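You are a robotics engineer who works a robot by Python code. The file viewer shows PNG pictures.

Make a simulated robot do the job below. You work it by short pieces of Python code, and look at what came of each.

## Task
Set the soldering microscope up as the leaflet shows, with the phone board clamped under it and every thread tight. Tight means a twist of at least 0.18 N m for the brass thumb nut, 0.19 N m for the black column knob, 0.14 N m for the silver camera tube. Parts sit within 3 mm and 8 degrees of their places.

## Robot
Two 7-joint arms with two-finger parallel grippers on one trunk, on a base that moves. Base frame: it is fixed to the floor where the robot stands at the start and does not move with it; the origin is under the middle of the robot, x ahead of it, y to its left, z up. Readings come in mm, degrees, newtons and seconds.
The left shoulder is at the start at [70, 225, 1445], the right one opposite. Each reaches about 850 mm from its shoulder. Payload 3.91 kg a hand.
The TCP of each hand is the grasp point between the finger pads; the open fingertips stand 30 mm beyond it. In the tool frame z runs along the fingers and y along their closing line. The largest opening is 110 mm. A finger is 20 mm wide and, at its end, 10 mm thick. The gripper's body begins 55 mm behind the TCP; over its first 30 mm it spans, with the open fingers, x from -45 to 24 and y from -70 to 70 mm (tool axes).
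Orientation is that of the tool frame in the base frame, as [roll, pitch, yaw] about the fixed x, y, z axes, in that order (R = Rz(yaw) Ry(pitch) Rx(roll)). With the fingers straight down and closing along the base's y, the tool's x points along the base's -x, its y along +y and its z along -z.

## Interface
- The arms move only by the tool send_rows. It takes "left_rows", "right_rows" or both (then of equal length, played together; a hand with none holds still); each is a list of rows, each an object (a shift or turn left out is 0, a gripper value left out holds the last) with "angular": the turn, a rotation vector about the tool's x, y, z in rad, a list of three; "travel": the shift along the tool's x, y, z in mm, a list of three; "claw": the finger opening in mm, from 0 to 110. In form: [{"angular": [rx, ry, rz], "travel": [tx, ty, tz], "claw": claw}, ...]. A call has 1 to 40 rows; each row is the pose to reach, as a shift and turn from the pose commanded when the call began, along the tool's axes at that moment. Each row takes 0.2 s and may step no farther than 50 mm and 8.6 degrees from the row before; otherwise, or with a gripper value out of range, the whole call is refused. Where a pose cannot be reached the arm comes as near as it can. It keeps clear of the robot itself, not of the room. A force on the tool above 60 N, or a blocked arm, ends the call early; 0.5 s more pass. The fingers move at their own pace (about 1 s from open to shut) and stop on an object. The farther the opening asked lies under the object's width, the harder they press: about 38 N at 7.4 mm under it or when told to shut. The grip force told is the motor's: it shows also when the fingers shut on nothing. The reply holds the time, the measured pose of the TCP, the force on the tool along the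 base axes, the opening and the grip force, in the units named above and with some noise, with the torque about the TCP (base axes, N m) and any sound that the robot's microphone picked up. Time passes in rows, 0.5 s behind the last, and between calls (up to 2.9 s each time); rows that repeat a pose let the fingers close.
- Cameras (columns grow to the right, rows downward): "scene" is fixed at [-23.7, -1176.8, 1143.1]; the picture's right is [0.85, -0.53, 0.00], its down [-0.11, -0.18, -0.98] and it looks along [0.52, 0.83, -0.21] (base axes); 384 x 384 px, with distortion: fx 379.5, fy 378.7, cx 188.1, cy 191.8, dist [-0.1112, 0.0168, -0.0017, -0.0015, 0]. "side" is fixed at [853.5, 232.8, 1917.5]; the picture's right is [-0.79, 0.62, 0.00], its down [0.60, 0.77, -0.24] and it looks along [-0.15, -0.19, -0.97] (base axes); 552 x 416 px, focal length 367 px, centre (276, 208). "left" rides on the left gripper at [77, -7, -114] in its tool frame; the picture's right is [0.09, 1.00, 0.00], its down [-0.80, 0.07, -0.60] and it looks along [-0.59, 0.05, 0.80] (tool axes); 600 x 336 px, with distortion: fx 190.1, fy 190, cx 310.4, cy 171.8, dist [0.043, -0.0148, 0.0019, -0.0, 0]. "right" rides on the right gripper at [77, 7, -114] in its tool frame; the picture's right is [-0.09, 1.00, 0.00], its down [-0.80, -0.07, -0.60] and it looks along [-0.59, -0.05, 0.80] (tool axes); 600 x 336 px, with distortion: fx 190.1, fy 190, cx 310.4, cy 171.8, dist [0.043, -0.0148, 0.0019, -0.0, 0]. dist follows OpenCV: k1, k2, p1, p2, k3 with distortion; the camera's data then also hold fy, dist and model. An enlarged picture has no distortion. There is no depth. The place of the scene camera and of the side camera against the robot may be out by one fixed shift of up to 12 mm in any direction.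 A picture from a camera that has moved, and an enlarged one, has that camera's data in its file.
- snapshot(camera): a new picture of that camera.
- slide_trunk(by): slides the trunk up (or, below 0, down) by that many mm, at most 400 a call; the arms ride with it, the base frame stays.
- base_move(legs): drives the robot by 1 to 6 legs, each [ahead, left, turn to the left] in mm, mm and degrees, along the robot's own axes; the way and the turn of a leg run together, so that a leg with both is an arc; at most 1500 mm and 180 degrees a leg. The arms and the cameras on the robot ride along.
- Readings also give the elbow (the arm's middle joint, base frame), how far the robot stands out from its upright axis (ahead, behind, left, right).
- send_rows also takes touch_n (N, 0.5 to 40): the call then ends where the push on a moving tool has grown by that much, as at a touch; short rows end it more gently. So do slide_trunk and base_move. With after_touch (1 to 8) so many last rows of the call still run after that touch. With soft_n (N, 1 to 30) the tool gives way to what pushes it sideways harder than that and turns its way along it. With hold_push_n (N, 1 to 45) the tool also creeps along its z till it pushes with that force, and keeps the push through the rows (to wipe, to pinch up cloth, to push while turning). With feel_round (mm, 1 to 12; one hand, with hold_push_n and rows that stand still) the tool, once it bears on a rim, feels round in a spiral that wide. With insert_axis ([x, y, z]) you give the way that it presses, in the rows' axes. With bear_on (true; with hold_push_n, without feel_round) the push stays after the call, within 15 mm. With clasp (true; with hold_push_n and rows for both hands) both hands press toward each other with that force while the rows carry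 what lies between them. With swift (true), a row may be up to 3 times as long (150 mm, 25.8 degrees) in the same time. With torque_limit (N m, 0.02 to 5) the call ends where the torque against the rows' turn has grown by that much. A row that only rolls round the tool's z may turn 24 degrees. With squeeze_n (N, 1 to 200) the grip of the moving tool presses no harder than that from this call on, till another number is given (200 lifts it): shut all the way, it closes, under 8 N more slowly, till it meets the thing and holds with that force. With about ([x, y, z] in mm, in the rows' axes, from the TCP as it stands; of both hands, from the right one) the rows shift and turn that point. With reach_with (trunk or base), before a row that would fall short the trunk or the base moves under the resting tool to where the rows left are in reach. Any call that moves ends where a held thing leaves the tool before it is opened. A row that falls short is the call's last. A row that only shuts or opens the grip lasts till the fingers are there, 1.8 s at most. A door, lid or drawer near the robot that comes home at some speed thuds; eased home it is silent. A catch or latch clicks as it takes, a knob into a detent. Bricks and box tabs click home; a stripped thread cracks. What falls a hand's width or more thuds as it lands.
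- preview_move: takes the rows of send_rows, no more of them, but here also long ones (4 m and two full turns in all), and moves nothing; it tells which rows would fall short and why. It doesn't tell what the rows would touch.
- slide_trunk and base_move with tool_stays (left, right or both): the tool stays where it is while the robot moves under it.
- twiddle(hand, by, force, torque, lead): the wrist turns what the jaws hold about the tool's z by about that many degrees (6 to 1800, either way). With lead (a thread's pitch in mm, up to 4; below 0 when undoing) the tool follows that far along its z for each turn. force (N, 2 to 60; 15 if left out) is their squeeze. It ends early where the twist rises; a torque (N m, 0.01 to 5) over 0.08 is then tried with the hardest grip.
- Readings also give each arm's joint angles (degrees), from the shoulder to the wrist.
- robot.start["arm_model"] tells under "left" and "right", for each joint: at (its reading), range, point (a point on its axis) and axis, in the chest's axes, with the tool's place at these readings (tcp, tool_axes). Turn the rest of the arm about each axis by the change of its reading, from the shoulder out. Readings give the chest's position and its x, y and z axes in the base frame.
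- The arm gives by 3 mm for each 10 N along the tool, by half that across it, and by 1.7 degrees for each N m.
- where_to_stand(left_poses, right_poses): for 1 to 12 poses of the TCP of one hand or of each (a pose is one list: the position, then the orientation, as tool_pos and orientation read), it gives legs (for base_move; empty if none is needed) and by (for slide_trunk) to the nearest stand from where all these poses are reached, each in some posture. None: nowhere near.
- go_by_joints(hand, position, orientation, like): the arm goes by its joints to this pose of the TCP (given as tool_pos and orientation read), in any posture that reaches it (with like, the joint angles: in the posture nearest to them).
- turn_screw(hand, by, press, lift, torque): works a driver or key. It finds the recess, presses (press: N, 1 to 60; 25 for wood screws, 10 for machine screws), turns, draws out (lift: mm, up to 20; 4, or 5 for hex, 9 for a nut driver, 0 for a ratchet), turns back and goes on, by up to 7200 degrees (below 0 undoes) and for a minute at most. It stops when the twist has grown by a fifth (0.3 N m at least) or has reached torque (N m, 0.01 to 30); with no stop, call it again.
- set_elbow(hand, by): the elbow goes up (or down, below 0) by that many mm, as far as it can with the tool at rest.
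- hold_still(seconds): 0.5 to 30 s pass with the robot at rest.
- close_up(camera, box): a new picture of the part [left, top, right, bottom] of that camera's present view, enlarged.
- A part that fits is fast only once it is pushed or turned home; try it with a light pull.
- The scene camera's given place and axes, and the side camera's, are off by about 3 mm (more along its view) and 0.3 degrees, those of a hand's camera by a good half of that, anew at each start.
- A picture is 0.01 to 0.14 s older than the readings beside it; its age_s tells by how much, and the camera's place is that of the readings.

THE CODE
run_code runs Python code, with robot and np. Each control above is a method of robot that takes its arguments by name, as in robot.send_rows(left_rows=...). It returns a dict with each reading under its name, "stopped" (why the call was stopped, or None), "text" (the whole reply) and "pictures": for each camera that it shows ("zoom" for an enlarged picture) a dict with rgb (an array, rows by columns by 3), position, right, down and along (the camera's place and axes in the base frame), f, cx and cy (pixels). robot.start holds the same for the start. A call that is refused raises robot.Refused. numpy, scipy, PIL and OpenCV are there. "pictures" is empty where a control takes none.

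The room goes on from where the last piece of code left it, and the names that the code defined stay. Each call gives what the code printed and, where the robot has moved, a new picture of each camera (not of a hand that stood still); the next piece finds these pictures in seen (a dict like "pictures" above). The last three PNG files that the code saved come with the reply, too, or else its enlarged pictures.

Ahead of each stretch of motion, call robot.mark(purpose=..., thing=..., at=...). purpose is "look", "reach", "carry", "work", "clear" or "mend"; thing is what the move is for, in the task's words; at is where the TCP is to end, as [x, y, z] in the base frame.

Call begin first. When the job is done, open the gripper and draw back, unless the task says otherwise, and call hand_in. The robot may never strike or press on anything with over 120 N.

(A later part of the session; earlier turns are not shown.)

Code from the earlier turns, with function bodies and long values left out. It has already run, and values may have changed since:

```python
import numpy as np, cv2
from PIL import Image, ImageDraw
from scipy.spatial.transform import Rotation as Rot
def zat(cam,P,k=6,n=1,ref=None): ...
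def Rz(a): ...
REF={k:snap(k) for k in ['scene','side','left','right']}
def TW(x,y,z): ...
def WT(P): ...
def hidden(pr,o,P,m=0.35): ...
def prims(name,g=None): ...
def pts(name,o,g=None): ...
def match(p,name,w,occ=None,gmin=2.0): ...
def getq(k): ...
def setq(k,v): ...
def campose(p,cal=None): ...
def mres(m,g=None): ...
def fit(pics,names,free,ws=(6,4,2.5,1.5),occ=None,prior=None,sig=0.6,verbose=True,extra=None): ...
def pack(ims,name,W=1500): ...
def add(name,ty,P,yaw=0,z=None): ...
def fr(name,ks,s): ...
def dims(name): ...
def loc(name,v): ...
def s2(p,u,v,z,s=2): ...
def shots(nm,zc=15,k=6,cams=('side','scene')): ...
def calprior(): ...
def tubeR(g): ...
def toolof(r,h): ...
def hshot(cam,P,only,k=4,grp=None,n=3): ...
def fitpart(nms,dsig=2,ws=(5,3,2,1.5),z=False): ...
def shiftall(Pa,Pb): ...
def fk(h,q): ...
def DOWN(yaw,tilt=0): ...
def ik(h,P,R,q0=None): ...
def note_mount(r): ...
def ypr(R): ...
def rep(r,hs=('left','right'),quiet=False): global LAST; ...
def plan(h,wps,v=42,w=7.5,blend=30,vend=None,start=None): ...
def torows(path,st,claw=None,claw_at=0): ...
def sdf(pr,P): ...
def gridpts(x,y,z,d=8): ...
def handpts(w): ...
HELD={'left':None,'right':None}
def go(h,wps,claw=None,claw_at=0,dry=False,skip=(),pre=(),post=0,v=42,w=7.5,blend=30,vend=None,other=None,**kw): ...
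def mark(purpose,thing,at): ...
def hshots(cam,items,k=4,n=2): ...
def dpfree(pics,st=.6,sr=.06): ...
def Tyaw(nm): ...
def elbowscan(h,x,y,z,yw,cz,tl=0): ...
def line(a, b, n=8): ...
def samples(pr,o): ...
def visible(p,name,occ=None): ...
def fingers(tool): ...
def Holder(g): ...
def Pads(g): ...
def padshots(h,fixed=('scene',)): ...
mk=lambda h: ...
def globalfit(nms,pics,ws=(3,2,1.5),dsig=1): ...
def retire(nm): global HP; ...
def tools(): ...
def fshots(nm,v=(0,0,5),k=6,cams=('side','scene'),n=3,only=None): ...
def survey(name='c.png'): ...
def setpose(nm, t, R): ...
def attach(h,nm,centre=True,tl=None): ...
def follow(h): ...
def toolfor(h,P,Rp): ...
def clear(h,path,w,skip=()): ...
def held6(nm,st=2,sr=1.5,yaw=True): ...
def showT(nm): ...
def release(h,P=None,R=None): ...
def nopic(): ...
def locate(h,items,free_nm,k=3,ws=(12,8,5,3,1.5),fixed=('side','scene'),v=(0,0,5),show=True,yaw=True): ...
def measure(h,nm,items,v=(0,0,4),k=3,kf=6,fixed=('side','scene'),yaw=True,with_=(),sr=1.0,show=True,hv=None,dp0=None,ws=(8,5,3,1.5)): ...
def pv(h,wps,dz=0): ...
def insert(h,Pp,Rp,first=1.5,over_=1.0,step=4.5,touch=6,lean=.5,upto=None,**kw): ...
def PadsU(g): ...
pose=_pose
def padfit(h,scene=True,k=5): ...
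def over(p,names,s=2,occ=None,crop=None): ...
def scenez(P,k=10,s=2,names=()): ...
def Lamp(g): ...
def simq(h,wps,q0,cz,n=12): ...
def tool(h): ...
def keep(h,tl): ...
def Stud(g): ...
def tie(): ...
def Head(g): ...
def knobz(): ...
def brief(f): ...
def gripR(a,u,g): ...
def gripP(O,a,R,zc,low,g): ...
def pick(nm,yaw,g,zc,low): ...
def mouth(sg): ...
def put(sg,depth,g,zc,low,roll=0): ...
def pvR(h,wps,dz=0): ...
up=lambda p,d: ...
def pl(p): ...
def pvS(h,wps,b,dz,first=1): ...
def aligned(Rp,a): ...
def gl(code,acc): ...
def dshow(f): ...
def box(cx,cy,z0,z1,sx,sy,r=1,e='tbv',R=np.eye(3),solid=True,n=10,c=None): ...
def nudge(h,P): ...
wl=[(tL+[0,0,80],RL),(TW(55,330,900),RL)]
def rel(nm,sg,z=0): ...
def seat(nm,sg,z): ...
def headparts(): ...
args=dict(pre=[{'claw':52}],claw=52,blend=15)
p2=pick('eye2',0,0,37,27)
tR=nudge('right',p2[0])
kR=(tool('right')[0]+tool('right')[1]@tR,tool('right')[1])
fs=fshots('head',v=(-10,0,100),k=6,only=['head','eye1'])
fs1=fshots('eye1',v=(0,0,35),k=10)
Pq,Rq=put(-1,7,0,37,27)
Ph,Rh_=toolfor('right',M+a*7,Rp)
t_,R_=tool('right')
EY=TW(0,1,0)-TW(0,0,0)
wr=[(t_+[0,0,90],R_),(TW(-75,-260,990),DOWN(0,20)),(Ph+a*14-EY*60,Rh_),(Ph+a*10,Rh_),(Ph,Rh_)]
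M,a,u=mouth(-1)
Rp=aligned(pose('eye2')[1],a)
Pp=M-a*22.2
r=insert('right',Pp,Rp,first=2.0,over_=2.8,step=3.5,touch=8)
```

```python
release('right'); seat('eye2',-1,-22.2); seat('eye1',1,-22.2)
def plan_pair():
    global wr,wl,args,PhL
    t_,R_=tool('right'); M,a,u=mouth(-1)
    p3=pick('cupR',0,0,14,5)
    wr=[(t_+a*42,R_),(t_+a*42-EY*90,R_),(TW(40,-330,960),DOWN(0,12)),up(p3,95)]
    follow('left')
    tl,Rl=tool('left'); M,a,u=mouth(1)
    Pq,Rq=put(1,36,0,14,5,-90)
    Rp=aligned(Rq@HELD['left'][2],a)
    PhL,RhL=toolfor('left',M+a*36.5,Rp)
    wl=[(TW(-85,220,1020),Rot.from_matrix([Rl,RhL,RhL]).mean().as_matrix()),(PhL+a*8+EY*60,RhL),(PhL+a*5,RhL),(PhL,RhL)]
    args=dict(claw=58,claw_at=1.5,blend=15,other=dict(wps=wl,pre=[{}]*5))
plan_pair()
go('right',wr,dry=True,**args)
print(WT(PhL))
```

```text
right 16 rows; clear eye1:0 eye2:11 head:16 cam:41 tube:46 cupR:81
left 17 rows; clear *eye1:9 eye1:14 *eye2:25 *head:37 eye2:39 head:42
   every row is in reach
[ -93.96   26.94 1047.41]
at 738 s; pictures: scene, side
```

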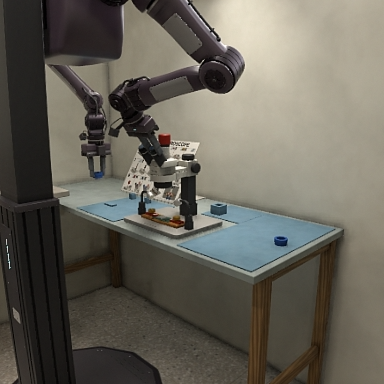

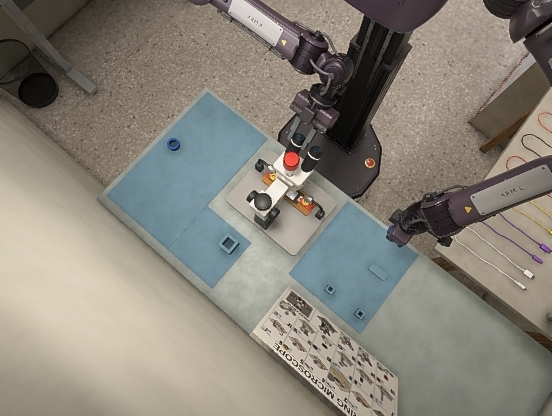

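```python
mark('clear','eyepiece',wr[0][0])
r=rep(robot.send_rows(right_rows=[{'claw':43}]),('right',))
if r['right_grip_width']>41:
    plan_pair()
    a2=dict(args); a2['claw']=43
    go('right',wr,dry=True,**a2)
    mark('carry','blue eye cup',PhL)
    r=go('right',wr,**args)
    ps=measure('left','cupL',['head',('eye2',(0,0,35)),('eye1',(0,0,35)),('cupL',(0,0,10))],v=(0,0,5),yaw=False,with_=['eye1'],sr=0.7)
    rel('cupL',1)
```

```text
t=740.4 stopped=None  {'left_mean force': [0.08, -0.09, -0.14], 'right_mean force': [0.02, -0.29, 0.09], "right joints allow a turn about the tool's z of": [130.0, -330.0]}
   right T [ -70.06  -30.7  1017.03] ypr [  0.56 -36.37  -0.28] F [ 0.01 -0.41  0.2 ] M [ 0.01 -0.   -0.01] w 42.6 0.0 q [  42   24 -103  115    3  -90   99]
right 16 rows; clear eye2:4 eye1:8 head:17 cam:41 tube:45 cupR:80
left 17 rows; clear *eye1:9 eye1:14 *eye2:25 *head:37 eye2:39 head:42
   every row is in reach
t=745.2 stopped=None  {"left joints allow a turn about the tool's z of": [230.0, -200.0], "right joints allow a turn about the tool's z of": [330.0, -300.0]}
   right T [ 126.12 -411.53  850.13] ypr [ 0.26 -0.19 -0.33] F [-0.04 -0.2   0.2 ] M [-0.03 -0.01 -0.03] w 57.7 0.0 q [ 37  28 -35  34 -56 -39  60]
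   left T [ -96.11   27.78 1048.91] ypr [-89.39 -36.16  -0.23] F [-0.14 -0.17  0.2 ] M [ 0.01  0.04 -0.03] w 39.1 18.5 q [  63   38 -131  133   32  -87   -1]
out of view cupL
cupL.x=530.56(0.11) cupL.y=-1.05(0.09) cupL.z=1020.49(0.10) cupL.rx=8.23(0.25) cupL.ry=-34.70(0.34)
  res: left/head:86,0.44 left/eye2:59,0.73 left/eye1:61,0.68 left/cupL:76,0.29 side/cupL:79,0.37 scene/cupL:88,0.26
DP [ 0.    0.87  1.55 -0.01  0.03 -0.21] vs carried [ 0.32 -0.02  0.73] tool [ -95.53   26.15 1048.45] [-89.21 -36.06  -0.2 ]
cupL T [ -74.61   26.2  1020.49] yaw -11.11 lean x -35.65 y -0.64
cupL from the mouth (down-front, right, out) [ 0.11  1.02 38.93] lean [-0.22  0.14]
at 745 s; pictures: scene, right, left, side, a.png
```

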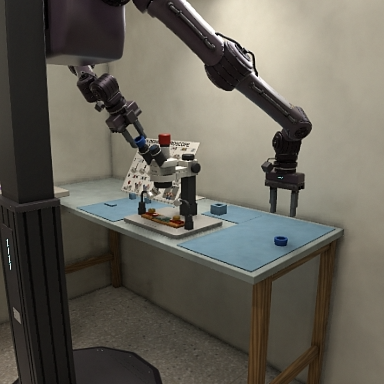

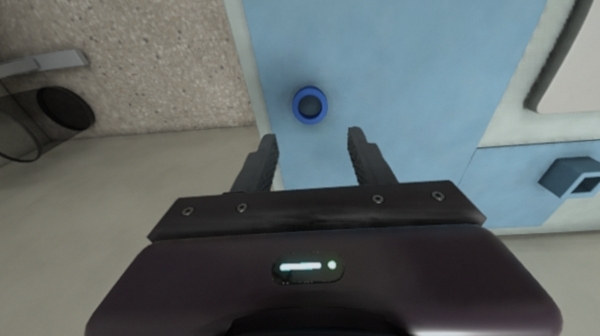

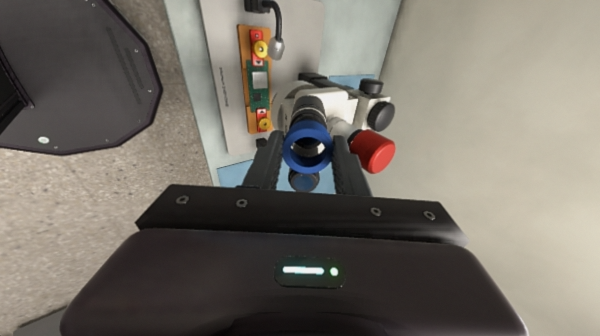

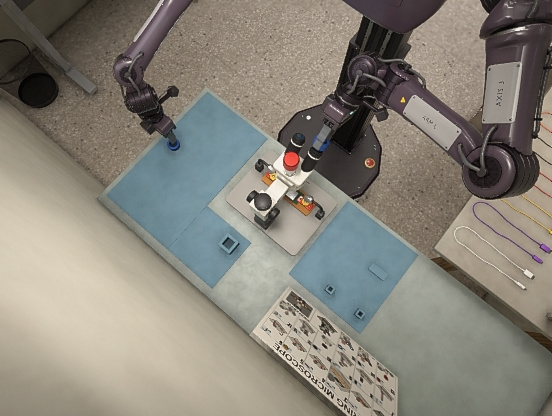

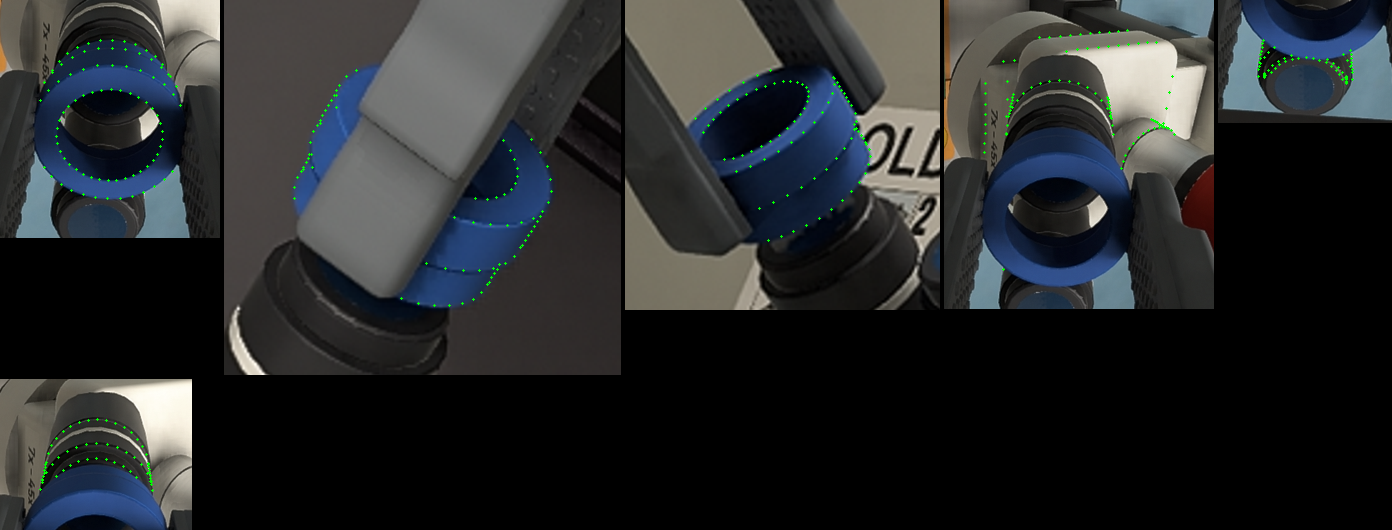

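```python
def cupfit(h,cup,eye,oth):
    hp=hshots(h,['head',(eye,(0,0,35)),(oth,(0,0,35)),(cup,(0,0,10))],k=3)
    fs=fshots('head',v=(-10,0,100),k=6,only=['head'])+fshots(eye,v=(0,0,50),k=9,only=[eye,cup])+fshots(oth,v=(0,0,35),k=9)
    fr_={**dpfree(hp,1.5,0.1),**held6('head',1,1),**held6(eye,1,0.4,yaw=False),**held6(oth,1,0.4,yaw=False),**held6(cup,0.7,0.4,yaw=False)}
    fit(hp+fs,['head',eye,oth,cup],fr_,ws=(5,3,1.5),verbose=False)
    showT('head'); rel('eye1',1,22.2); rel('eye2',-1,22.2); rel(eye,1 if eye=='eye1' else -1,48); rel(cup,1 if eye=='eye1' else -1)
    pack([over(p,[eye,oth,cup],s=1.4) for p in fs[2:4]],'a.png',W=1600)
cupfit('left','cupL','eye1','eye2')
```

```text
head T [ -1.39  -0.42 864.45] yaw 0.74 lean x -0.97 y 0.02
eye1 from the mouth (down-front, right, out) [ 0.05  0.06 -0.17] lean [ 0.24 -0.16]
eye2 from the mouth (down-front, right, out) [ 0.26 -0.24  0.28] lean [-0.29  0.19]
eye1 from the mouth (down-front, right, out) [ 0.16 -0.02 25.63] lean [ 0.24 -0.16]
cupL from the mouth (down-front, right, out) [ 0.03  1.41 39.21] lean [-0.32  0.17]
at 745 s; pictures: a.png
```

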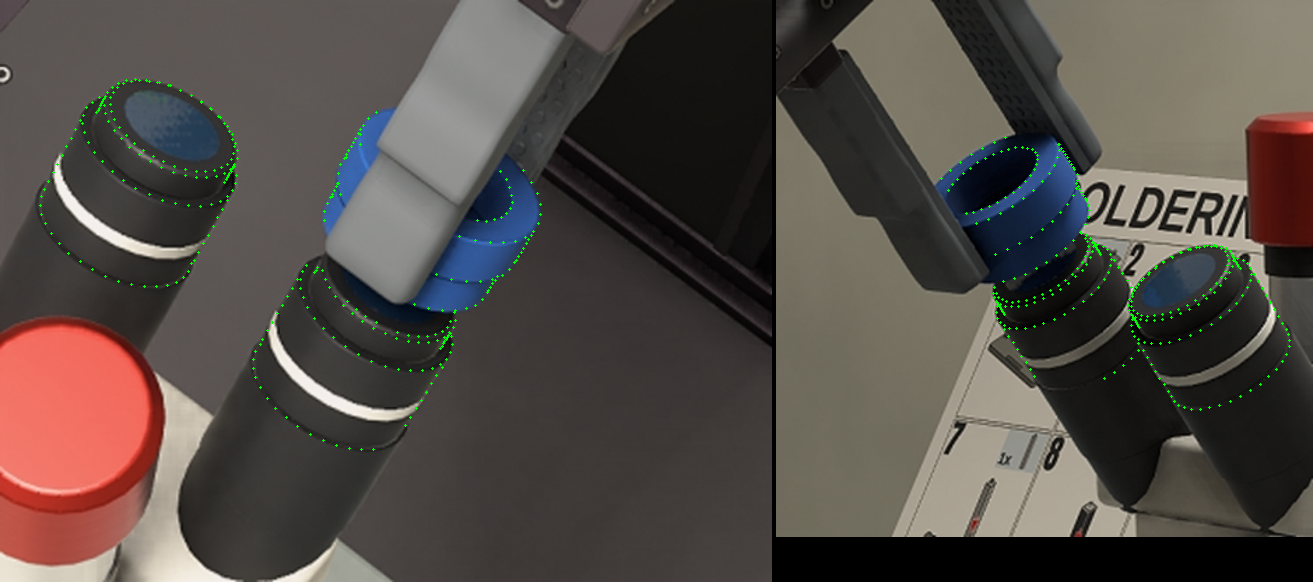

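```python
attach('left','cupL',centre=False)
a=pose('eye1')[1][:,2]
Rp=aligned(pose('cupL')[1],a); Pp=loc('eye1',(0,0,44.9))
mark('carry','blue eye cup',toolfor('left',Pp,Rp)[0])
r=insert('left',Pp,Rp,first=2.5,over_=3.0,step=2.5,touch=9)
print(r.get('heard'))
cupfit('left','cupL','eye1','eye2')
```

```text
cupL in tool [-0.33  0.51 35.22]
to go 16.7 lateral [-0.17  1.46 -0.11]
t=747.5 stopped=None  {"left joints allow a turn about the tool's z of": [250.0, -210.0], 'heard': 'snap'}
   left T [ -86.57   29.35 1033.65] ypr [-89.33 -36.44  -0.2 ] F [-3.83  0.73  7.5 ] M [0.03 0.05 0.04] w 39.1 18.7 q [  60   40 -129  130   32  -84   -2]
cupL T [ -65.23   29.15 1005.63] yaw -11.27 lean x -36.11 y -0.51
snap
head T [ -1.41  -0.38 864.22] yaw 0.79 lean x -1.08 y -0.01
eye1 from the mouth (down-front, right, out) [-0.07 -0.27 -1.11] lean [ 0.11 -0.26]
eye2 from the mouth (down-front, right, out) [ 0.33 -0.34  0.3 ] lean [-0.48  0.08]
eye1 from the mouth (down-front, right, out) [-0.01 -0.39 24.69] lean [ 0.11 -0.26]
cupL from the mouth (down-front, right, out) [ 0.23 -0.43 22.38] lean [0.15 0.1 ]
at 748 s; pictures: scene, left, side, a.png
```

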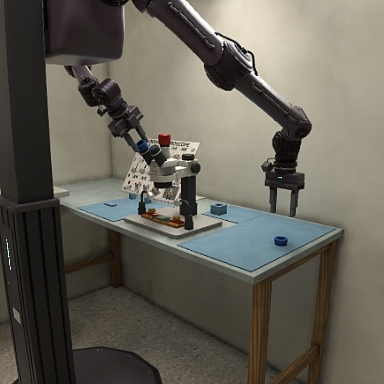

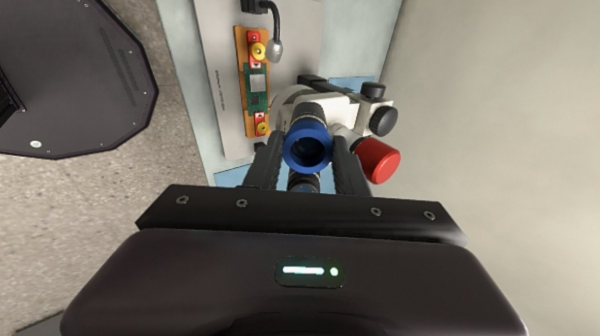

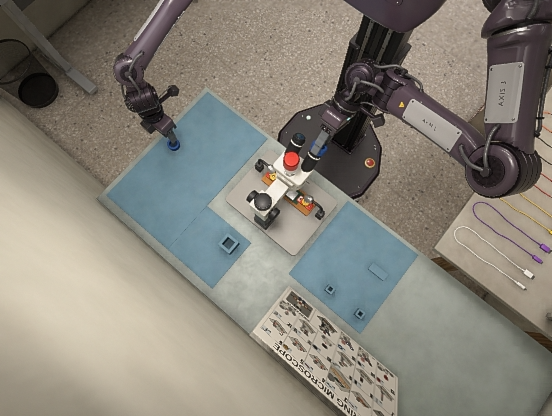

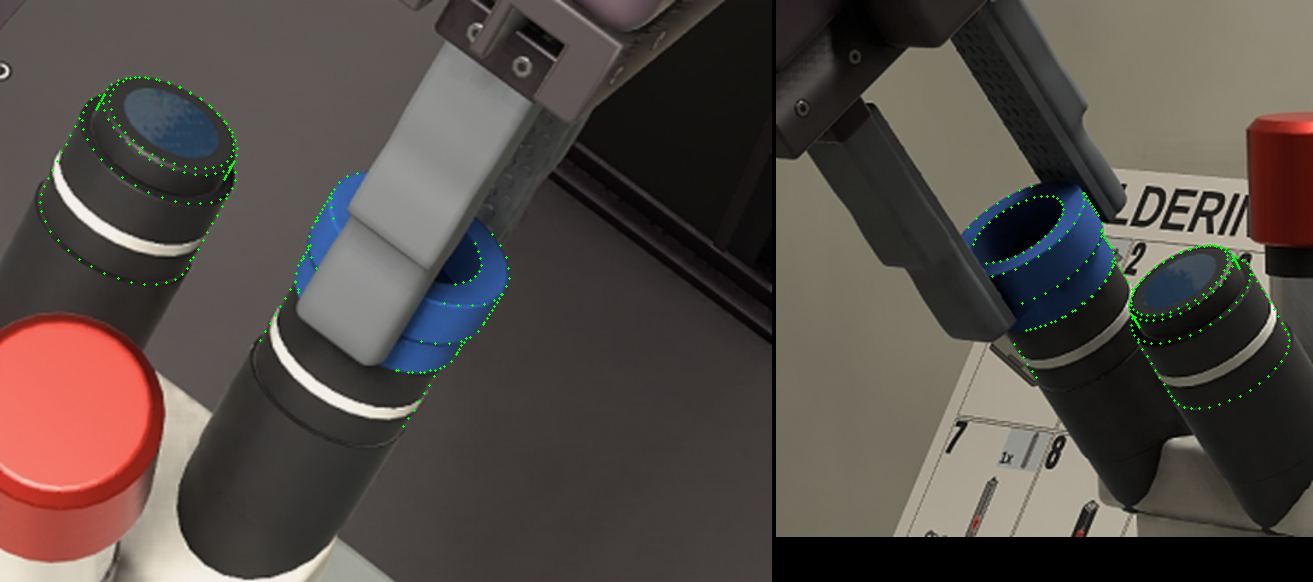

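```python
release('left'); seat('eye1',1,-22.2); seat('cupL',1,22.5)
M,a,u=mouth(1)
mark('clear','blue eye cup',tool('left')[0]+a*32)
r=rep(robot.send_rows(left_rows=[{'claw':56}]),('left',))
if r['left_grip_width']>53:
    ps=locate('right',['cupR','colst'],'cupR',yaw=False,v=(0,0,10))
    showT('cupR')
    p3=pick('cupR',0,0,14,5)
    tl,Rl=tool('left')
    wl=[(tl+a*30,Rl),(tl+a*30+EY*70,Rl),(TW(-90,290,1050),Rl)]
    args=dict(claw=56,blend=12,other=dict(wps=[up(p3,90)],v=1))
    go('left',wl,dry=True,**args)
```

```text
t=749.2 stopped=None  {'left_mean force': [-0.16, -0.58, 0.79], 'right_mean force': [0.04, -0.14, -0.14], "left joints allow a turn about the tool's z of": [250.0, -210.0]}
   left T [ -87.56   30.13 1034.87] ypr [-89.41 -36.39  -0.25] F [ 0.77 -0.68  0.3 ] M [0.01 0.03 0.01] w 56.2 0.1 q [  61   39 -130  130   32  -84   -2]
cupR.x=815.97(0.08) cupR.y=-387.83(0.09)
  res: right/cupR:115,0.11 right/colst:60,0.21 side/cupR:100,0.15 scene/cupR:141,0.14
DP [-0.7  -0.39  0.25 -0.    0.02 -0.08] moved [0.01 0.01 0.  ] tool [ 125.48 -412.03  849.55] [ 0.23 -0.16 -0.35]
cupR T [ 122.25 -412.33  723.93] yaw -12.25 lean x 0.00 y 0.00
left 10 rows; clear cupL:6 eye1:17 cam:37 head:41 eye2:43 tube:55
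right 7 rows; clear cupR:76 mat:95 lamp2:237 wall:250
   left hand would fall short: row 5, 6, 7, 8, 9, 10 (row 5: joint 3 at its end (1 is at the shoulder); short by 35.0 mm and 0.0 degrees; another posture of the arm reaches the last pose; with reach_with the robot looks for a place from which the rows are in reach)
at 749 s; pictures: scene, left, side, a.png
```

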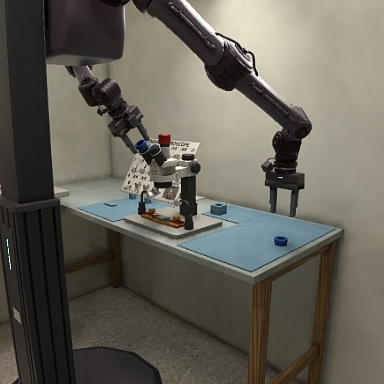

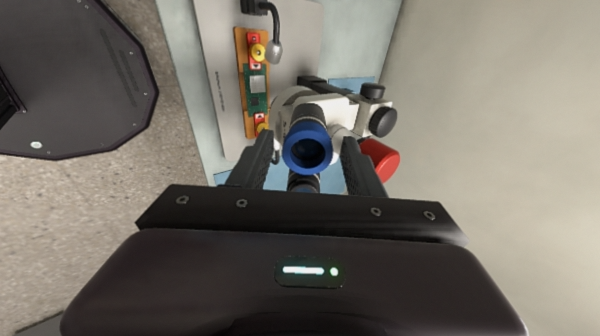

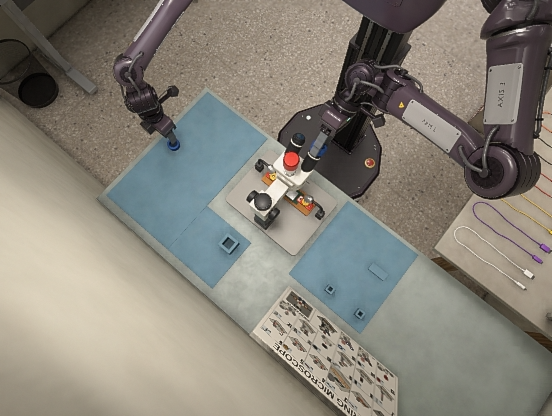

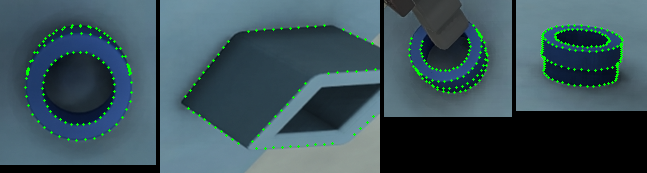

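```python
tl,Rl=tool('left')
wl=[(tl+a*24,Rl),(tl+a*24+EY*55,Rl),(TW(-80,210,1015),DOWN(-90,22)),(TW(-60,300,975),DOWN(-90,5))]
args=dict(claw=56,blend=12,other=dict(wps=[up(p3,90)],v=1))
go('left',wl,dry=True,**args)
```

```text
left 11 rows; clear cupL:6 eye1:16 cam:37 head:41 eye2:43 tube:55
right 7 rows; clear cupR:76 mat:95 lamp2:237 wall:250
   every row is in reach
at 749 s; pictures: scene, side
```

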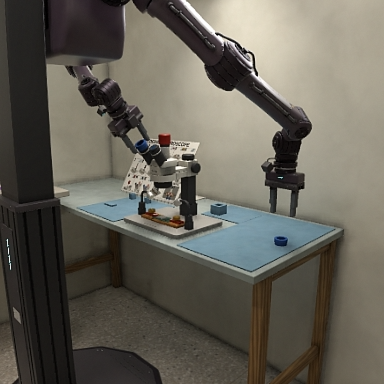

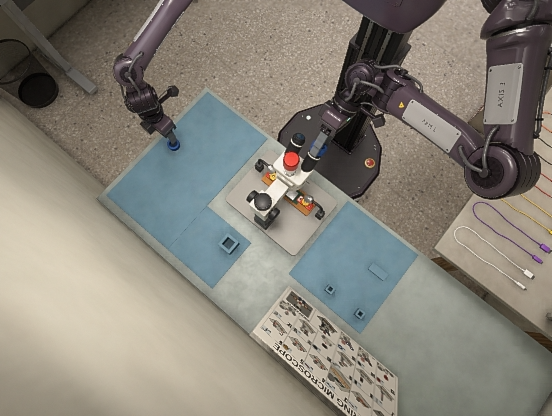

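```python
mark('clear','blue eye cup',wl[-1][0])
r=go('left',wl,**args)
ps=locate('right',['cupR','colst'],'cupR',yaw=False,v=(0,0,10),show=False)
e=WT(tool('right')[0])-WT(p3[0]); print(e)
if np.hypot(e[0],e[1])<4.5 and not r.get('heard'):
    mark('reach','blue eye cup',p3[0])
    r=rep(robot.slide_trunk(by=-round(float(e[2])-3.5,1)))
    ps=locate('right',['cupR','colst'],'cupR',yaw=False,v=(0,0,10))
    print(WT(tool('right')[0])-WT(pick('cupR',0,0,14,5)[0]))
```

```text
t=752.5 stopped=None  {"left joints allow a turn about the tool's z of": [200.0, -150.0], "right joints allow a turn about the tool's z of": [330.0, -300.0]}
   left T [-55.75 298.46 972.59] ypr [-89.56  -5.23   0.05] F [-0.63 -0.07 -0.3 ] M [-0.01 -0.02  0.01] w 56.2 0.0 q [ 58  78 -98 111 -49 -22  25]
   right T [ 122.16 -411.6   850.19] ypr [0.24 0.25 0.08] F [ 0.29 -0.06  0.2 ] M [-0.01  0.02  0.02] w 57.7 0.0 q [ 37  28 -35  34 -57 -39  61]
cupR.x=815.99(0.08) cupR.y=-387.83(0.09)
  res: right/cupR:116,0.12 right/colst:57,0.21 side/cupR:101,0.15 scene/cupR:141,0.14
DP [-0.37 -0.43  0.2  -0.01  0.    0.04] moved [0.02 0.01 0.  ] tool [ 121.92 -411.94  849.79] [0.21 0.24 0.05]
[-0.33  0.39 90.86]
t=754.1 stopped=None  {}
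   left T [-56.74 299.16 884.9 ] ypr [-89.64  -5.27   0.06] F [ 0.14 -0.75 -0.3 ] M [-0.   -0.05  0.  ] w 56.2 0.1 q [ 59  78 -99 111 -49 -22  26]
   right T [ 121.83 -411.49  762.46] ypr [0.16 0.27 0.05] F [ 0.01 -0.41 -0.5 ] M [-0.01  0.   -0.01] w 57.7 0.1 q [ 37  28 -34  34 -57 -39  61]
out of view colst
cupR.x=815.98(0.12) cupR.y=-387.86(0.13)
  res: right/cupR:112,0.17 side/cupR:31,0.30 scene/cupR:117,0.16
DP [-0.81  0.06 -0.94 -0.01 -0.01 -0.  ] moved [-0.01 -0.03  0.  ] tool [ 121.27 -412.28  763.25] [0.15 0.27 0.06]
[-0.99  0.07  4.33]
at 754 s; pictures: scene, right, left, side, a.png
```

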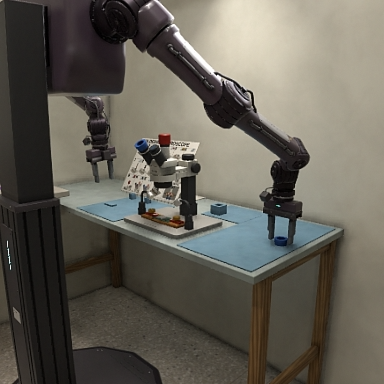

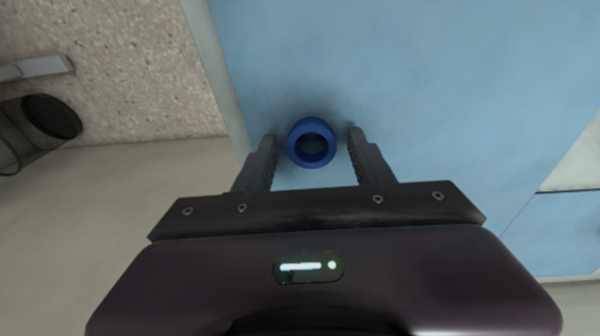

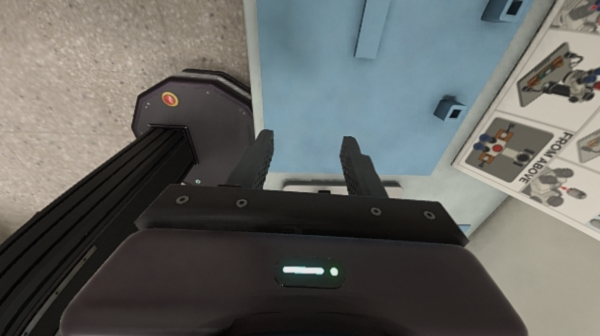

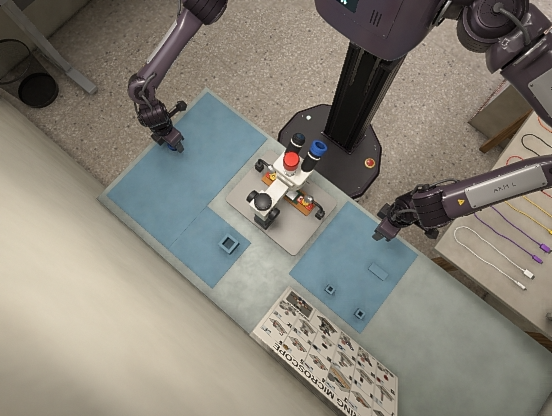

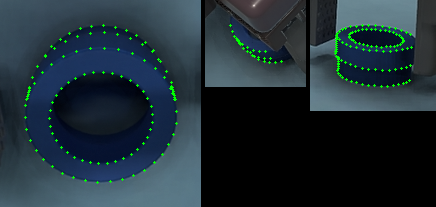

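```python
p3=pick('cupR',0,0,14,5)
tR=nudge('right',p3[0]+[0,0,0.5]); print(tR)
kR=(tool('right')[0]+tool('right')[1]@tR,tool('right')[1])
mark('reach','blue eye cup',p3[0])
r=rep(robot.send_rows(right_rows=[{'travel':tR,'claw':52},{'travel':tR,'claw':35}]),('right',))
keep('right',kR); attach('right','cupR')
if 37<r['right_grip_width']<41.5:
    mark('carry','blue eye cup',p3[0]+[0,0,87])
    r=rep(robot.slide_trunk(by=87))
    print(r['trunk travel left (down, up)'])
    follow('right')
    fs=fshots('head',v=(-10,0,100),k=6,only=['head'])
    fit(fs,['head'],held6('head',1,1),ws=(5,3,1.5)); showT('head'); headparts(); seat('eye1',1,-22.2); seat('eye2',-1,-22.2); seat('cupL',1,22.5)
    M,a,u=mouth(-1)
    Pq,Rq=put(-1,37,0,14,5)
    Rp=aligned(Rq@HELD['right'][2],a)
    Ph,Rh_=toolfor('right',M+a*37,Rp)
    wr=[(TW(20,-320,960),DOWN(0,12)),(Ph+a*8-EY*70,Rh_),(Ph+a*5-EY*10,Rh_),(Ph,Rh_)]
    go('right',wr,dry=True,blend=20)
```

```text
[-1.01, -0.07, 3.82]
t=756.0 stopped=None  {"right joints allow a turn about the tool's z of": [330.0, -300.0]}
   right T [ 123.97 -413.32  759.3 ] ypr [0.21 0.19 0.37] F [0.22 1.49 1.2 ] M [ 0.12  0.02 -0.01] w 39.6 22.2 q [ 37  27 -35  33 -55 -39  60]
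cupR in tool [-0.16  0.04 35.5 ]
t=757.5 stopped=None  {}
   left T [-56.89 299.5  971.41] ypr [-89.65  -5.12  -0.03] F [-0.29 -0.86  0.4 ] M [-0.04 -0.02  0.01] w 56.2 0.1 q [ 59  78 -99 111 -49 -22  25]
   right T [ 124.16 -413.11  845.11] ypr [ 0.24 -0.    0.52] F [ 0.12  0.08 -0.1 ] M [ 0.02 -0.01  0.02] w 39.6 22.3 q [ 37  27 -36  33 -55 -38  60]
[-936.0, 4.0]
head.x=607.70(0.23) head.y=-11.42(0.33) head.z=864.52(0.13) head.rx=0.20(0.17) head.ry=-0.94(0.12) head.yaw=13.07(0.12)
  res: side/head:170,0.31 scene/head:151,0.41
head T [ -1.42  -0.3  864.52] yaw 0.83 lean x -0.96 y -0.00
right 16 rows; clear cupL:7 *eye2:9 eye2:15 *cupL:18 eye1:19 *eye1:25
   every row is in reach
at 758 s; pictures: scene, right, left, side, 3674_zoom.png, 3675_zoom.png, 3676_zoom.png
```

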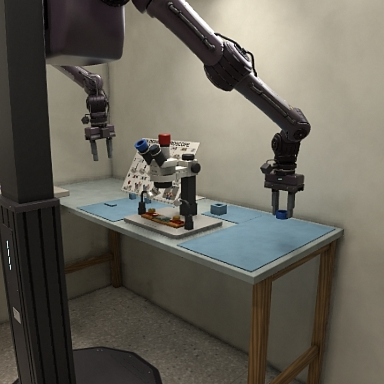

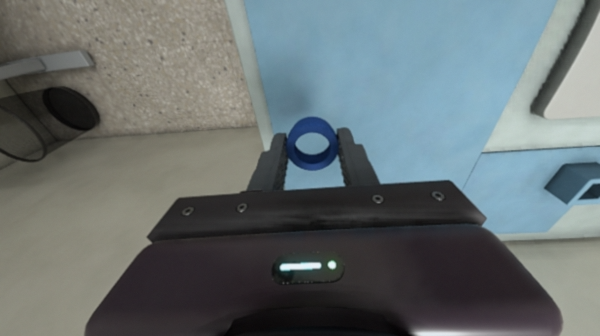

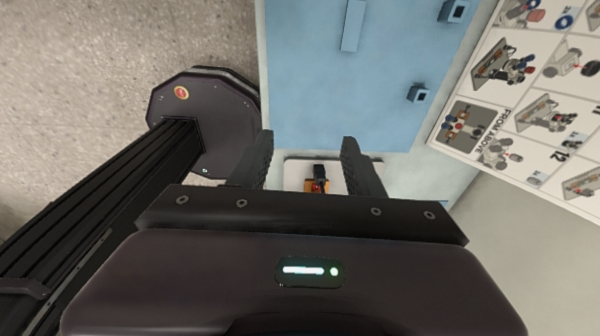

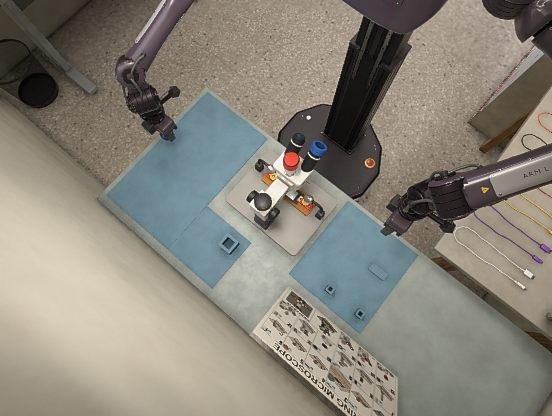

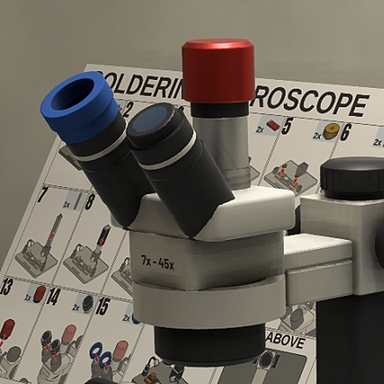

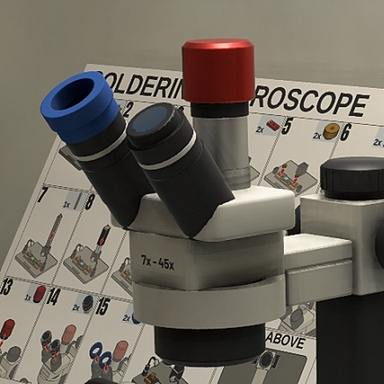

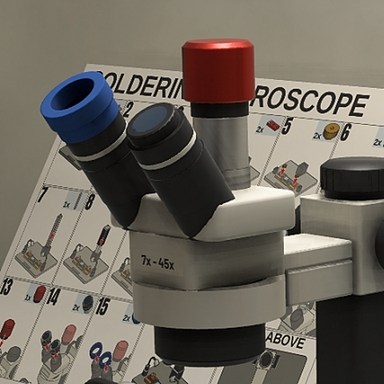

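```python
wr=[(TW(20,-320,960),DOWN(0,12)),(Ph+a*8-EY*70,Rh_),(Ph+a*5-EY*10,Rh_),(Ph-EY*1.0,Rh_)]
mark('carry','blue eye cup',Ph)
r=go('right',wr,blend=20)
ps=measure('right','cupR',['head',('cupL',(0,0,10)),('eye2',(0,0,35)),('cupR',(0,0,10))],v=(0,0,5),yaw=False,with_=['eye2'],sr=0.7)
rel('cupR',-1)
```

```text
t=761.9 stopped=None  {"right joints allow a turn about the tool's z of": [120.0, -90.0]}
   right T [ -92.66  -30.35 1050.27] ypr [  0.38 -35.31  -0.53] F [-0.28  0.57  0.4 ] M [ 0.01 -0.01  0.01] w 39.6 22.5 q [ 34  25 -91 121 -20 -96 111]
cupR.x=543.63(0.10) cupR.y=-54.91(0.11) cupR.z=1021.92(0.09) cupR.rx=8.16(0.32) cupR.ry=-34.35(0.26)
  res: right/head:98,0.57 right/cupL:87,0.29 right/eye2:64,0.61 right/cupR:78,0.27 side/cupR:102,0.48 scene/cupR:62,0.23
DP [-0.14  0.16 -0.22  0.01  0.02 -0.04] vs carried [-0.86  1.01  0.17] tool [ -92.84  -30.43 1050.46] [  0.42 -35.3   -0.53]
cupR T [ -73.26  -29.21 1021.92] yaw -11.89 lean x -35.30 y -0.65
cupR from the mouth (down-front, right, out) [-1.31 -1.09 39.89] lean [-0.65  0.18]
at 762 s; pictures: scene, right, side, a.png
```

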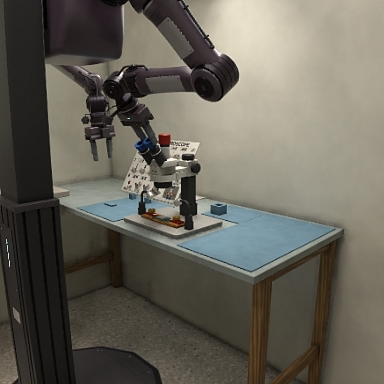

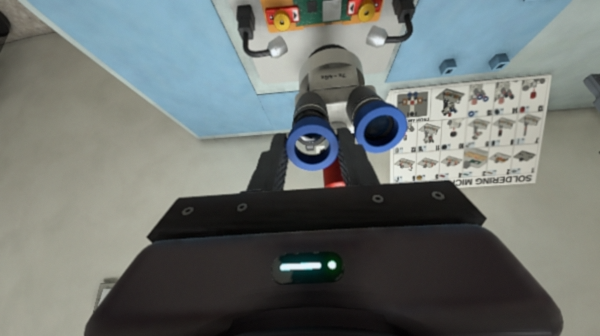

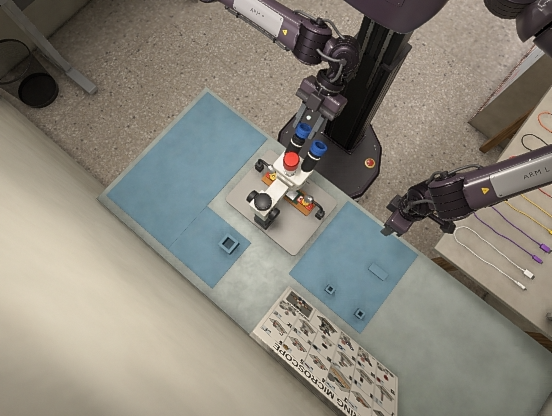

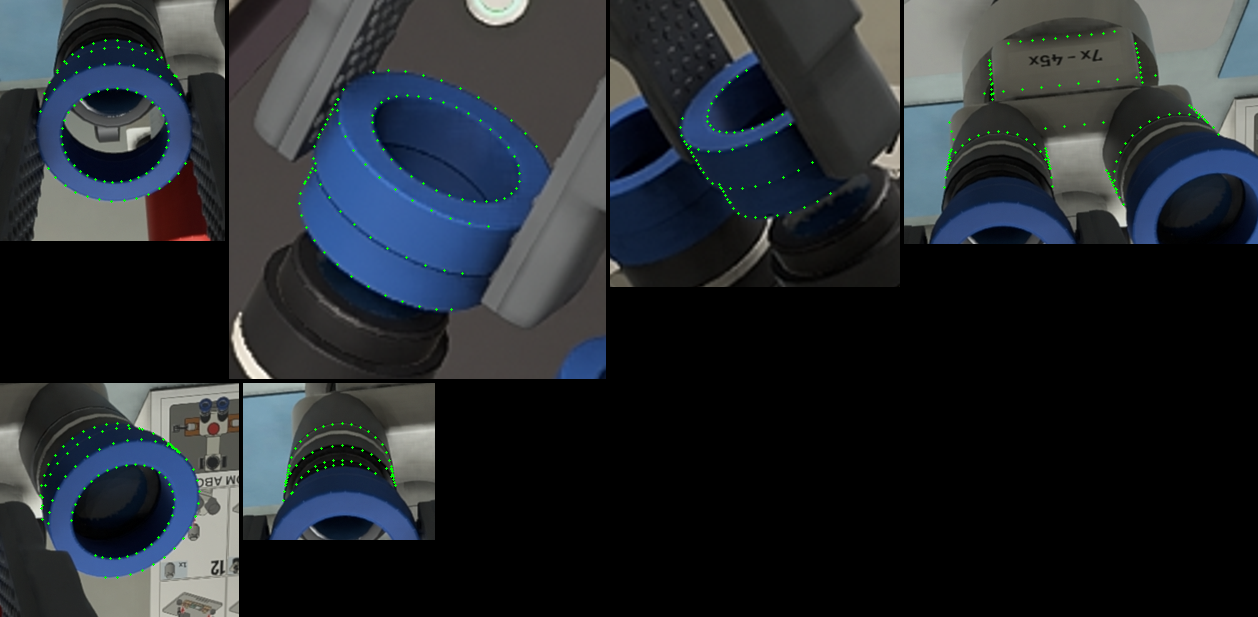

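```python
cupfit('right','cupR','eye2','eye1')
attach('right','cupR',centre=False)
a=mouth(-1)[1]
Rp=aligned(pose('cupR')[1],a); Pp=loc('eye2',(0,0,44.9))
e=Pp-(mouth(-1)[0]+a*22.7); print('target vs tube axis',np.round(e,2))
if np.linalg.norm(e)<1.2:
    mark('carry','blue eye cup',toolfor('right',Pp,Rp)[0])
    r=insert('right',Pp,Rp,first=2.5,over_=3.0,step=2.5,touch=9)
    print(r.get('heard'))
    cupfit('right','cupR','eye2','eye1')
```

```text
head T [ -1.55   0.02 864.47] yaw 0.67 lean x -0.90 y -0.19
eye1 from the mouth (down-front, right, out) [ 0.67 -0.04 -0.01] lean [0.25 0.07]
eye2 from the mouth (down-front, right, out) [ 0.25 -0.13 -0.26] lean [ 0.1  -0.04]
eye2 from the mouth (down-front, right, out) [ 0.3  -0.14 25.54] lean [ 0.1  -0.04]
cupR from the mouth (down-front, right, out) [-1.25 -1.17 39.84] lean [-0.65 -0.05]
cupR in tool [ 0.41  0.86 34.66]
target vs tube axis [-0.11  0.12 -0.38]
to go 17.4 lateral [-1.24 -1.04 -0.91]
t=764.5 stopped=None  {"right joints allow a turn about the tool's z of": [120.0, -110.0], 'heard': 'snap'}
   right T [ -84.    -31.36 1035.56] ypr [  0.29 -35.97  -0.44] F [-4.21 -1.95  5.6 ] M [-0.1   0.07 -0.05] w 39.6 22.7 q [ 36  25 -93 118 -20 -93 113]
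cupR T [ -63.98  -30.23 1007.27] yaw -12.02 lean x -35.93 y -0.55
snap
head T [ -1.58  -0.13 864.29] yaw 0.78 lean x -0.94 y -0.13
eye1 from the mouth (down-front, right, out) [ 0.57 -0.23 -0.41] lean [0.36 0.13]
eye2 from the mouth (down-front, right, out) [ 1.14  0.04 -0.7 ] lean [ 0.24 -0.06]
eye2 from the mouth (down-front, right, out) [ 1.25  0.01 25.1 ] lean [ 0.24 -0.06]
cupR from the mouth (down-front, right, out) [ 0.4  -0.04 22.33] lean [ 0.05 -0.05]
at 764 s; pictures: scene, right, side, a.png
```

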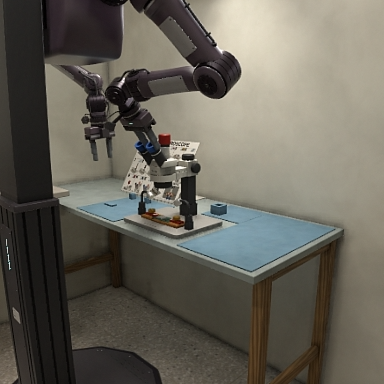

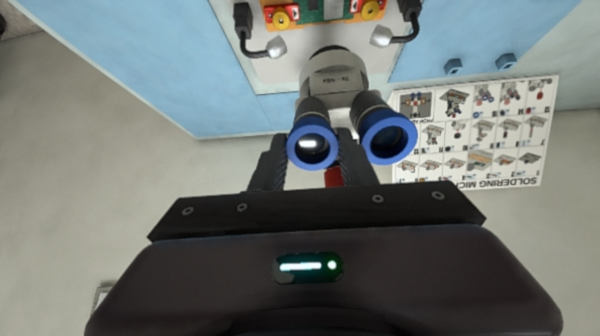

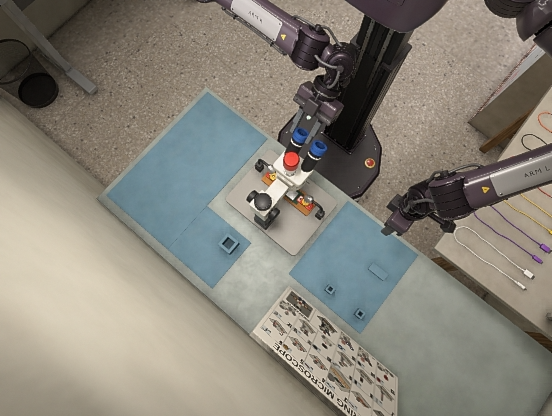

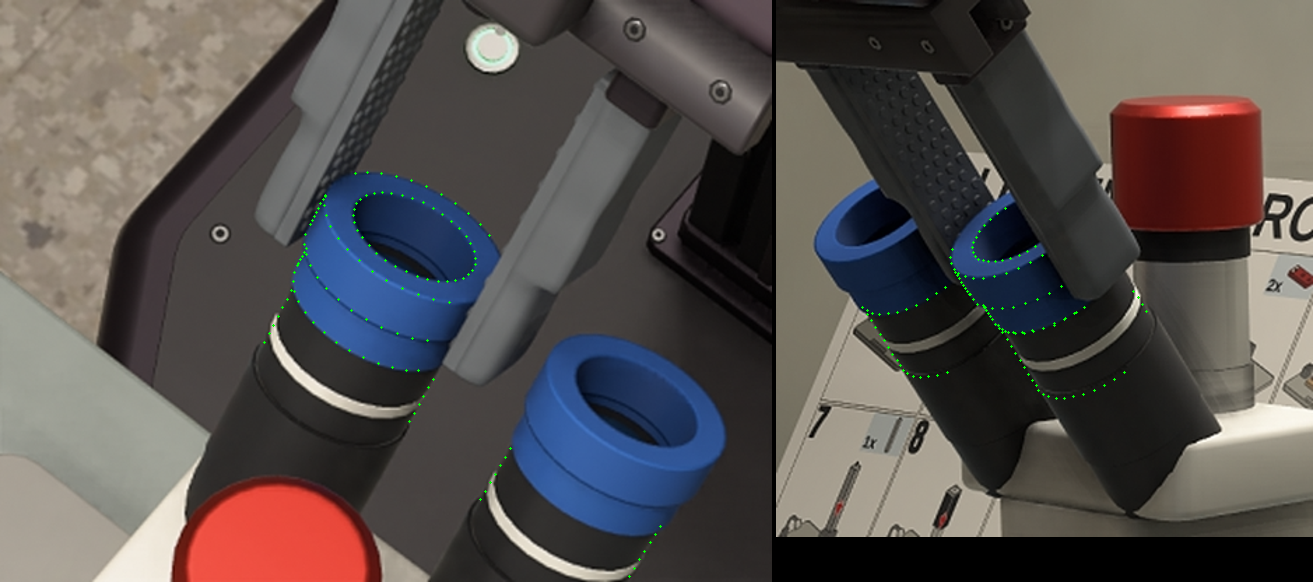

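```python
release('right'); seat('eye1',1,-22.2); seat('eye2',-1,-22.2); seat('cupL',1,22.5); seat('cupR',-1,22.5)
M,a,u=mouth(-1)
mark('clear','blue eye cup',TW(-70,-230,980))
r=rep(robot.send_rows(right_rows=[{'claw':47}]),('right',))
if r['right_grip_width']>44.5:
    t_,R_=tool('right')
    wr=[(t_+a*27,R_),(t_+a*27-EY*70,R_),(TW(-70,-230,980),DOWN(0,15))]
    go('right',wr,dry=True,claw=47,blend=8)
    print(np.round(R_.T@(loc('cupR',(0,0,15))-t_),2))
```

```text
t=766.1 stopped=None  {'left_mean force': [-0.01, 0.12, -0.32], 'right_mean force': [0.05, 0.25, -0.17], "right joints allow a turn about the tool's z of": [120.0, -110.0]}
   right T [ -83.73  -31.2  1035.44] ypr [  0.35 -35.87  -0.41] F [ 0.77 -1.19 -0.1 ] M [-0.01  0.03 -0.02] w 46.8 0.0 q [ 36  25 -93 118 -20 -93 113]
right 9 rows; clear cupR:2 cupL:4 eye2:13 eye1:14 head:39 cam:53
   every row is in reach
[ 0.99  0.64 19.65]
at 766 s; pictures: scene, right, side
```

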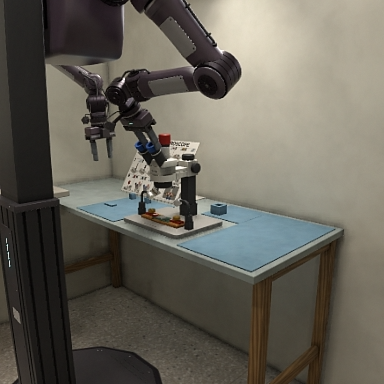

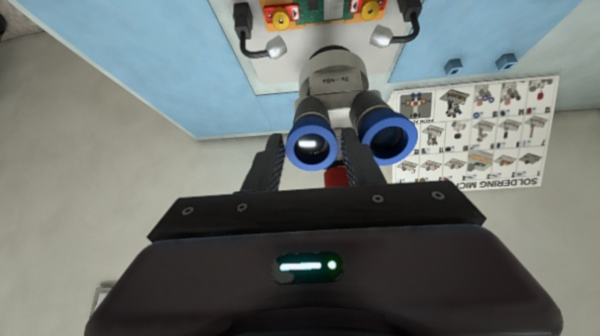

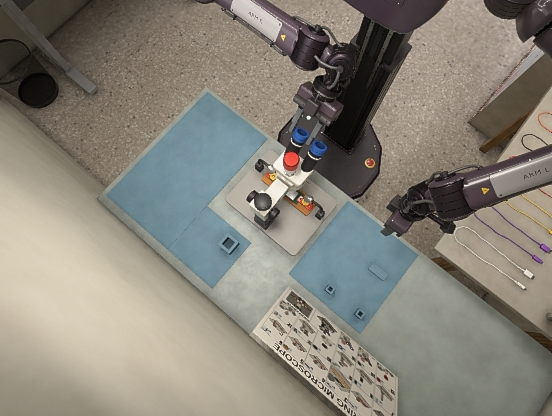

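```python
t_,R_=tool('right')
pre=[{'travel':[0,0,-z_]} for z_ in (7,18)]
wr=[(t_+a*34,R_),(t_+a*34-EY*70,R_),(TW(-70,-230,980),DOWN(0,15))]
path=plan('right',wr,v=30,w=7.5,blend=8) if False else None
go('right',wr,dry=True,claw=47,blend=8,v=30)
mark('clear','blue eye cup',wr[-1][0])
r=go('right',wr,claw=80,claw_at=2,blend=8,v=30)
print(r.get('heard'))
ims=[]
for c_,P_,k_ in (('scene',TW(20,0,890),3.2),('side',TW(20,0,860),3.0)):
    z=zat(c_,P_,k=k_,n=4,ref=REF[c_]); im=Image.fromarray(np.asarray(z['rgb']).astype(np.uint8)); ims.append(im.resize((int(im.width*900/im.height),900),Image.BICUBIC))
ims[0].save('a.png'); ims[1].save('b.png')
```

```text
right 12 rows; clear cupR:2 cupL:4 eye2:10 eye1:11 head:36 cam:51
   every row is in reach
t=769.0 stopped=None  {"right joints allow a turn about the tool's z of": [220.0, -310.0]}
   right T [ -67.59 -232.31  977.73] ypr [  0.15 -15.19  -0.17] F [-0.42  0.4   0.3 ] M [-0.02  0.    0.  ] w 80.0 0.1 q [-17  32 -18 121 -54 -70  86]
None
at 769 s; pictures: scene, right, side, a.png, b.png
```

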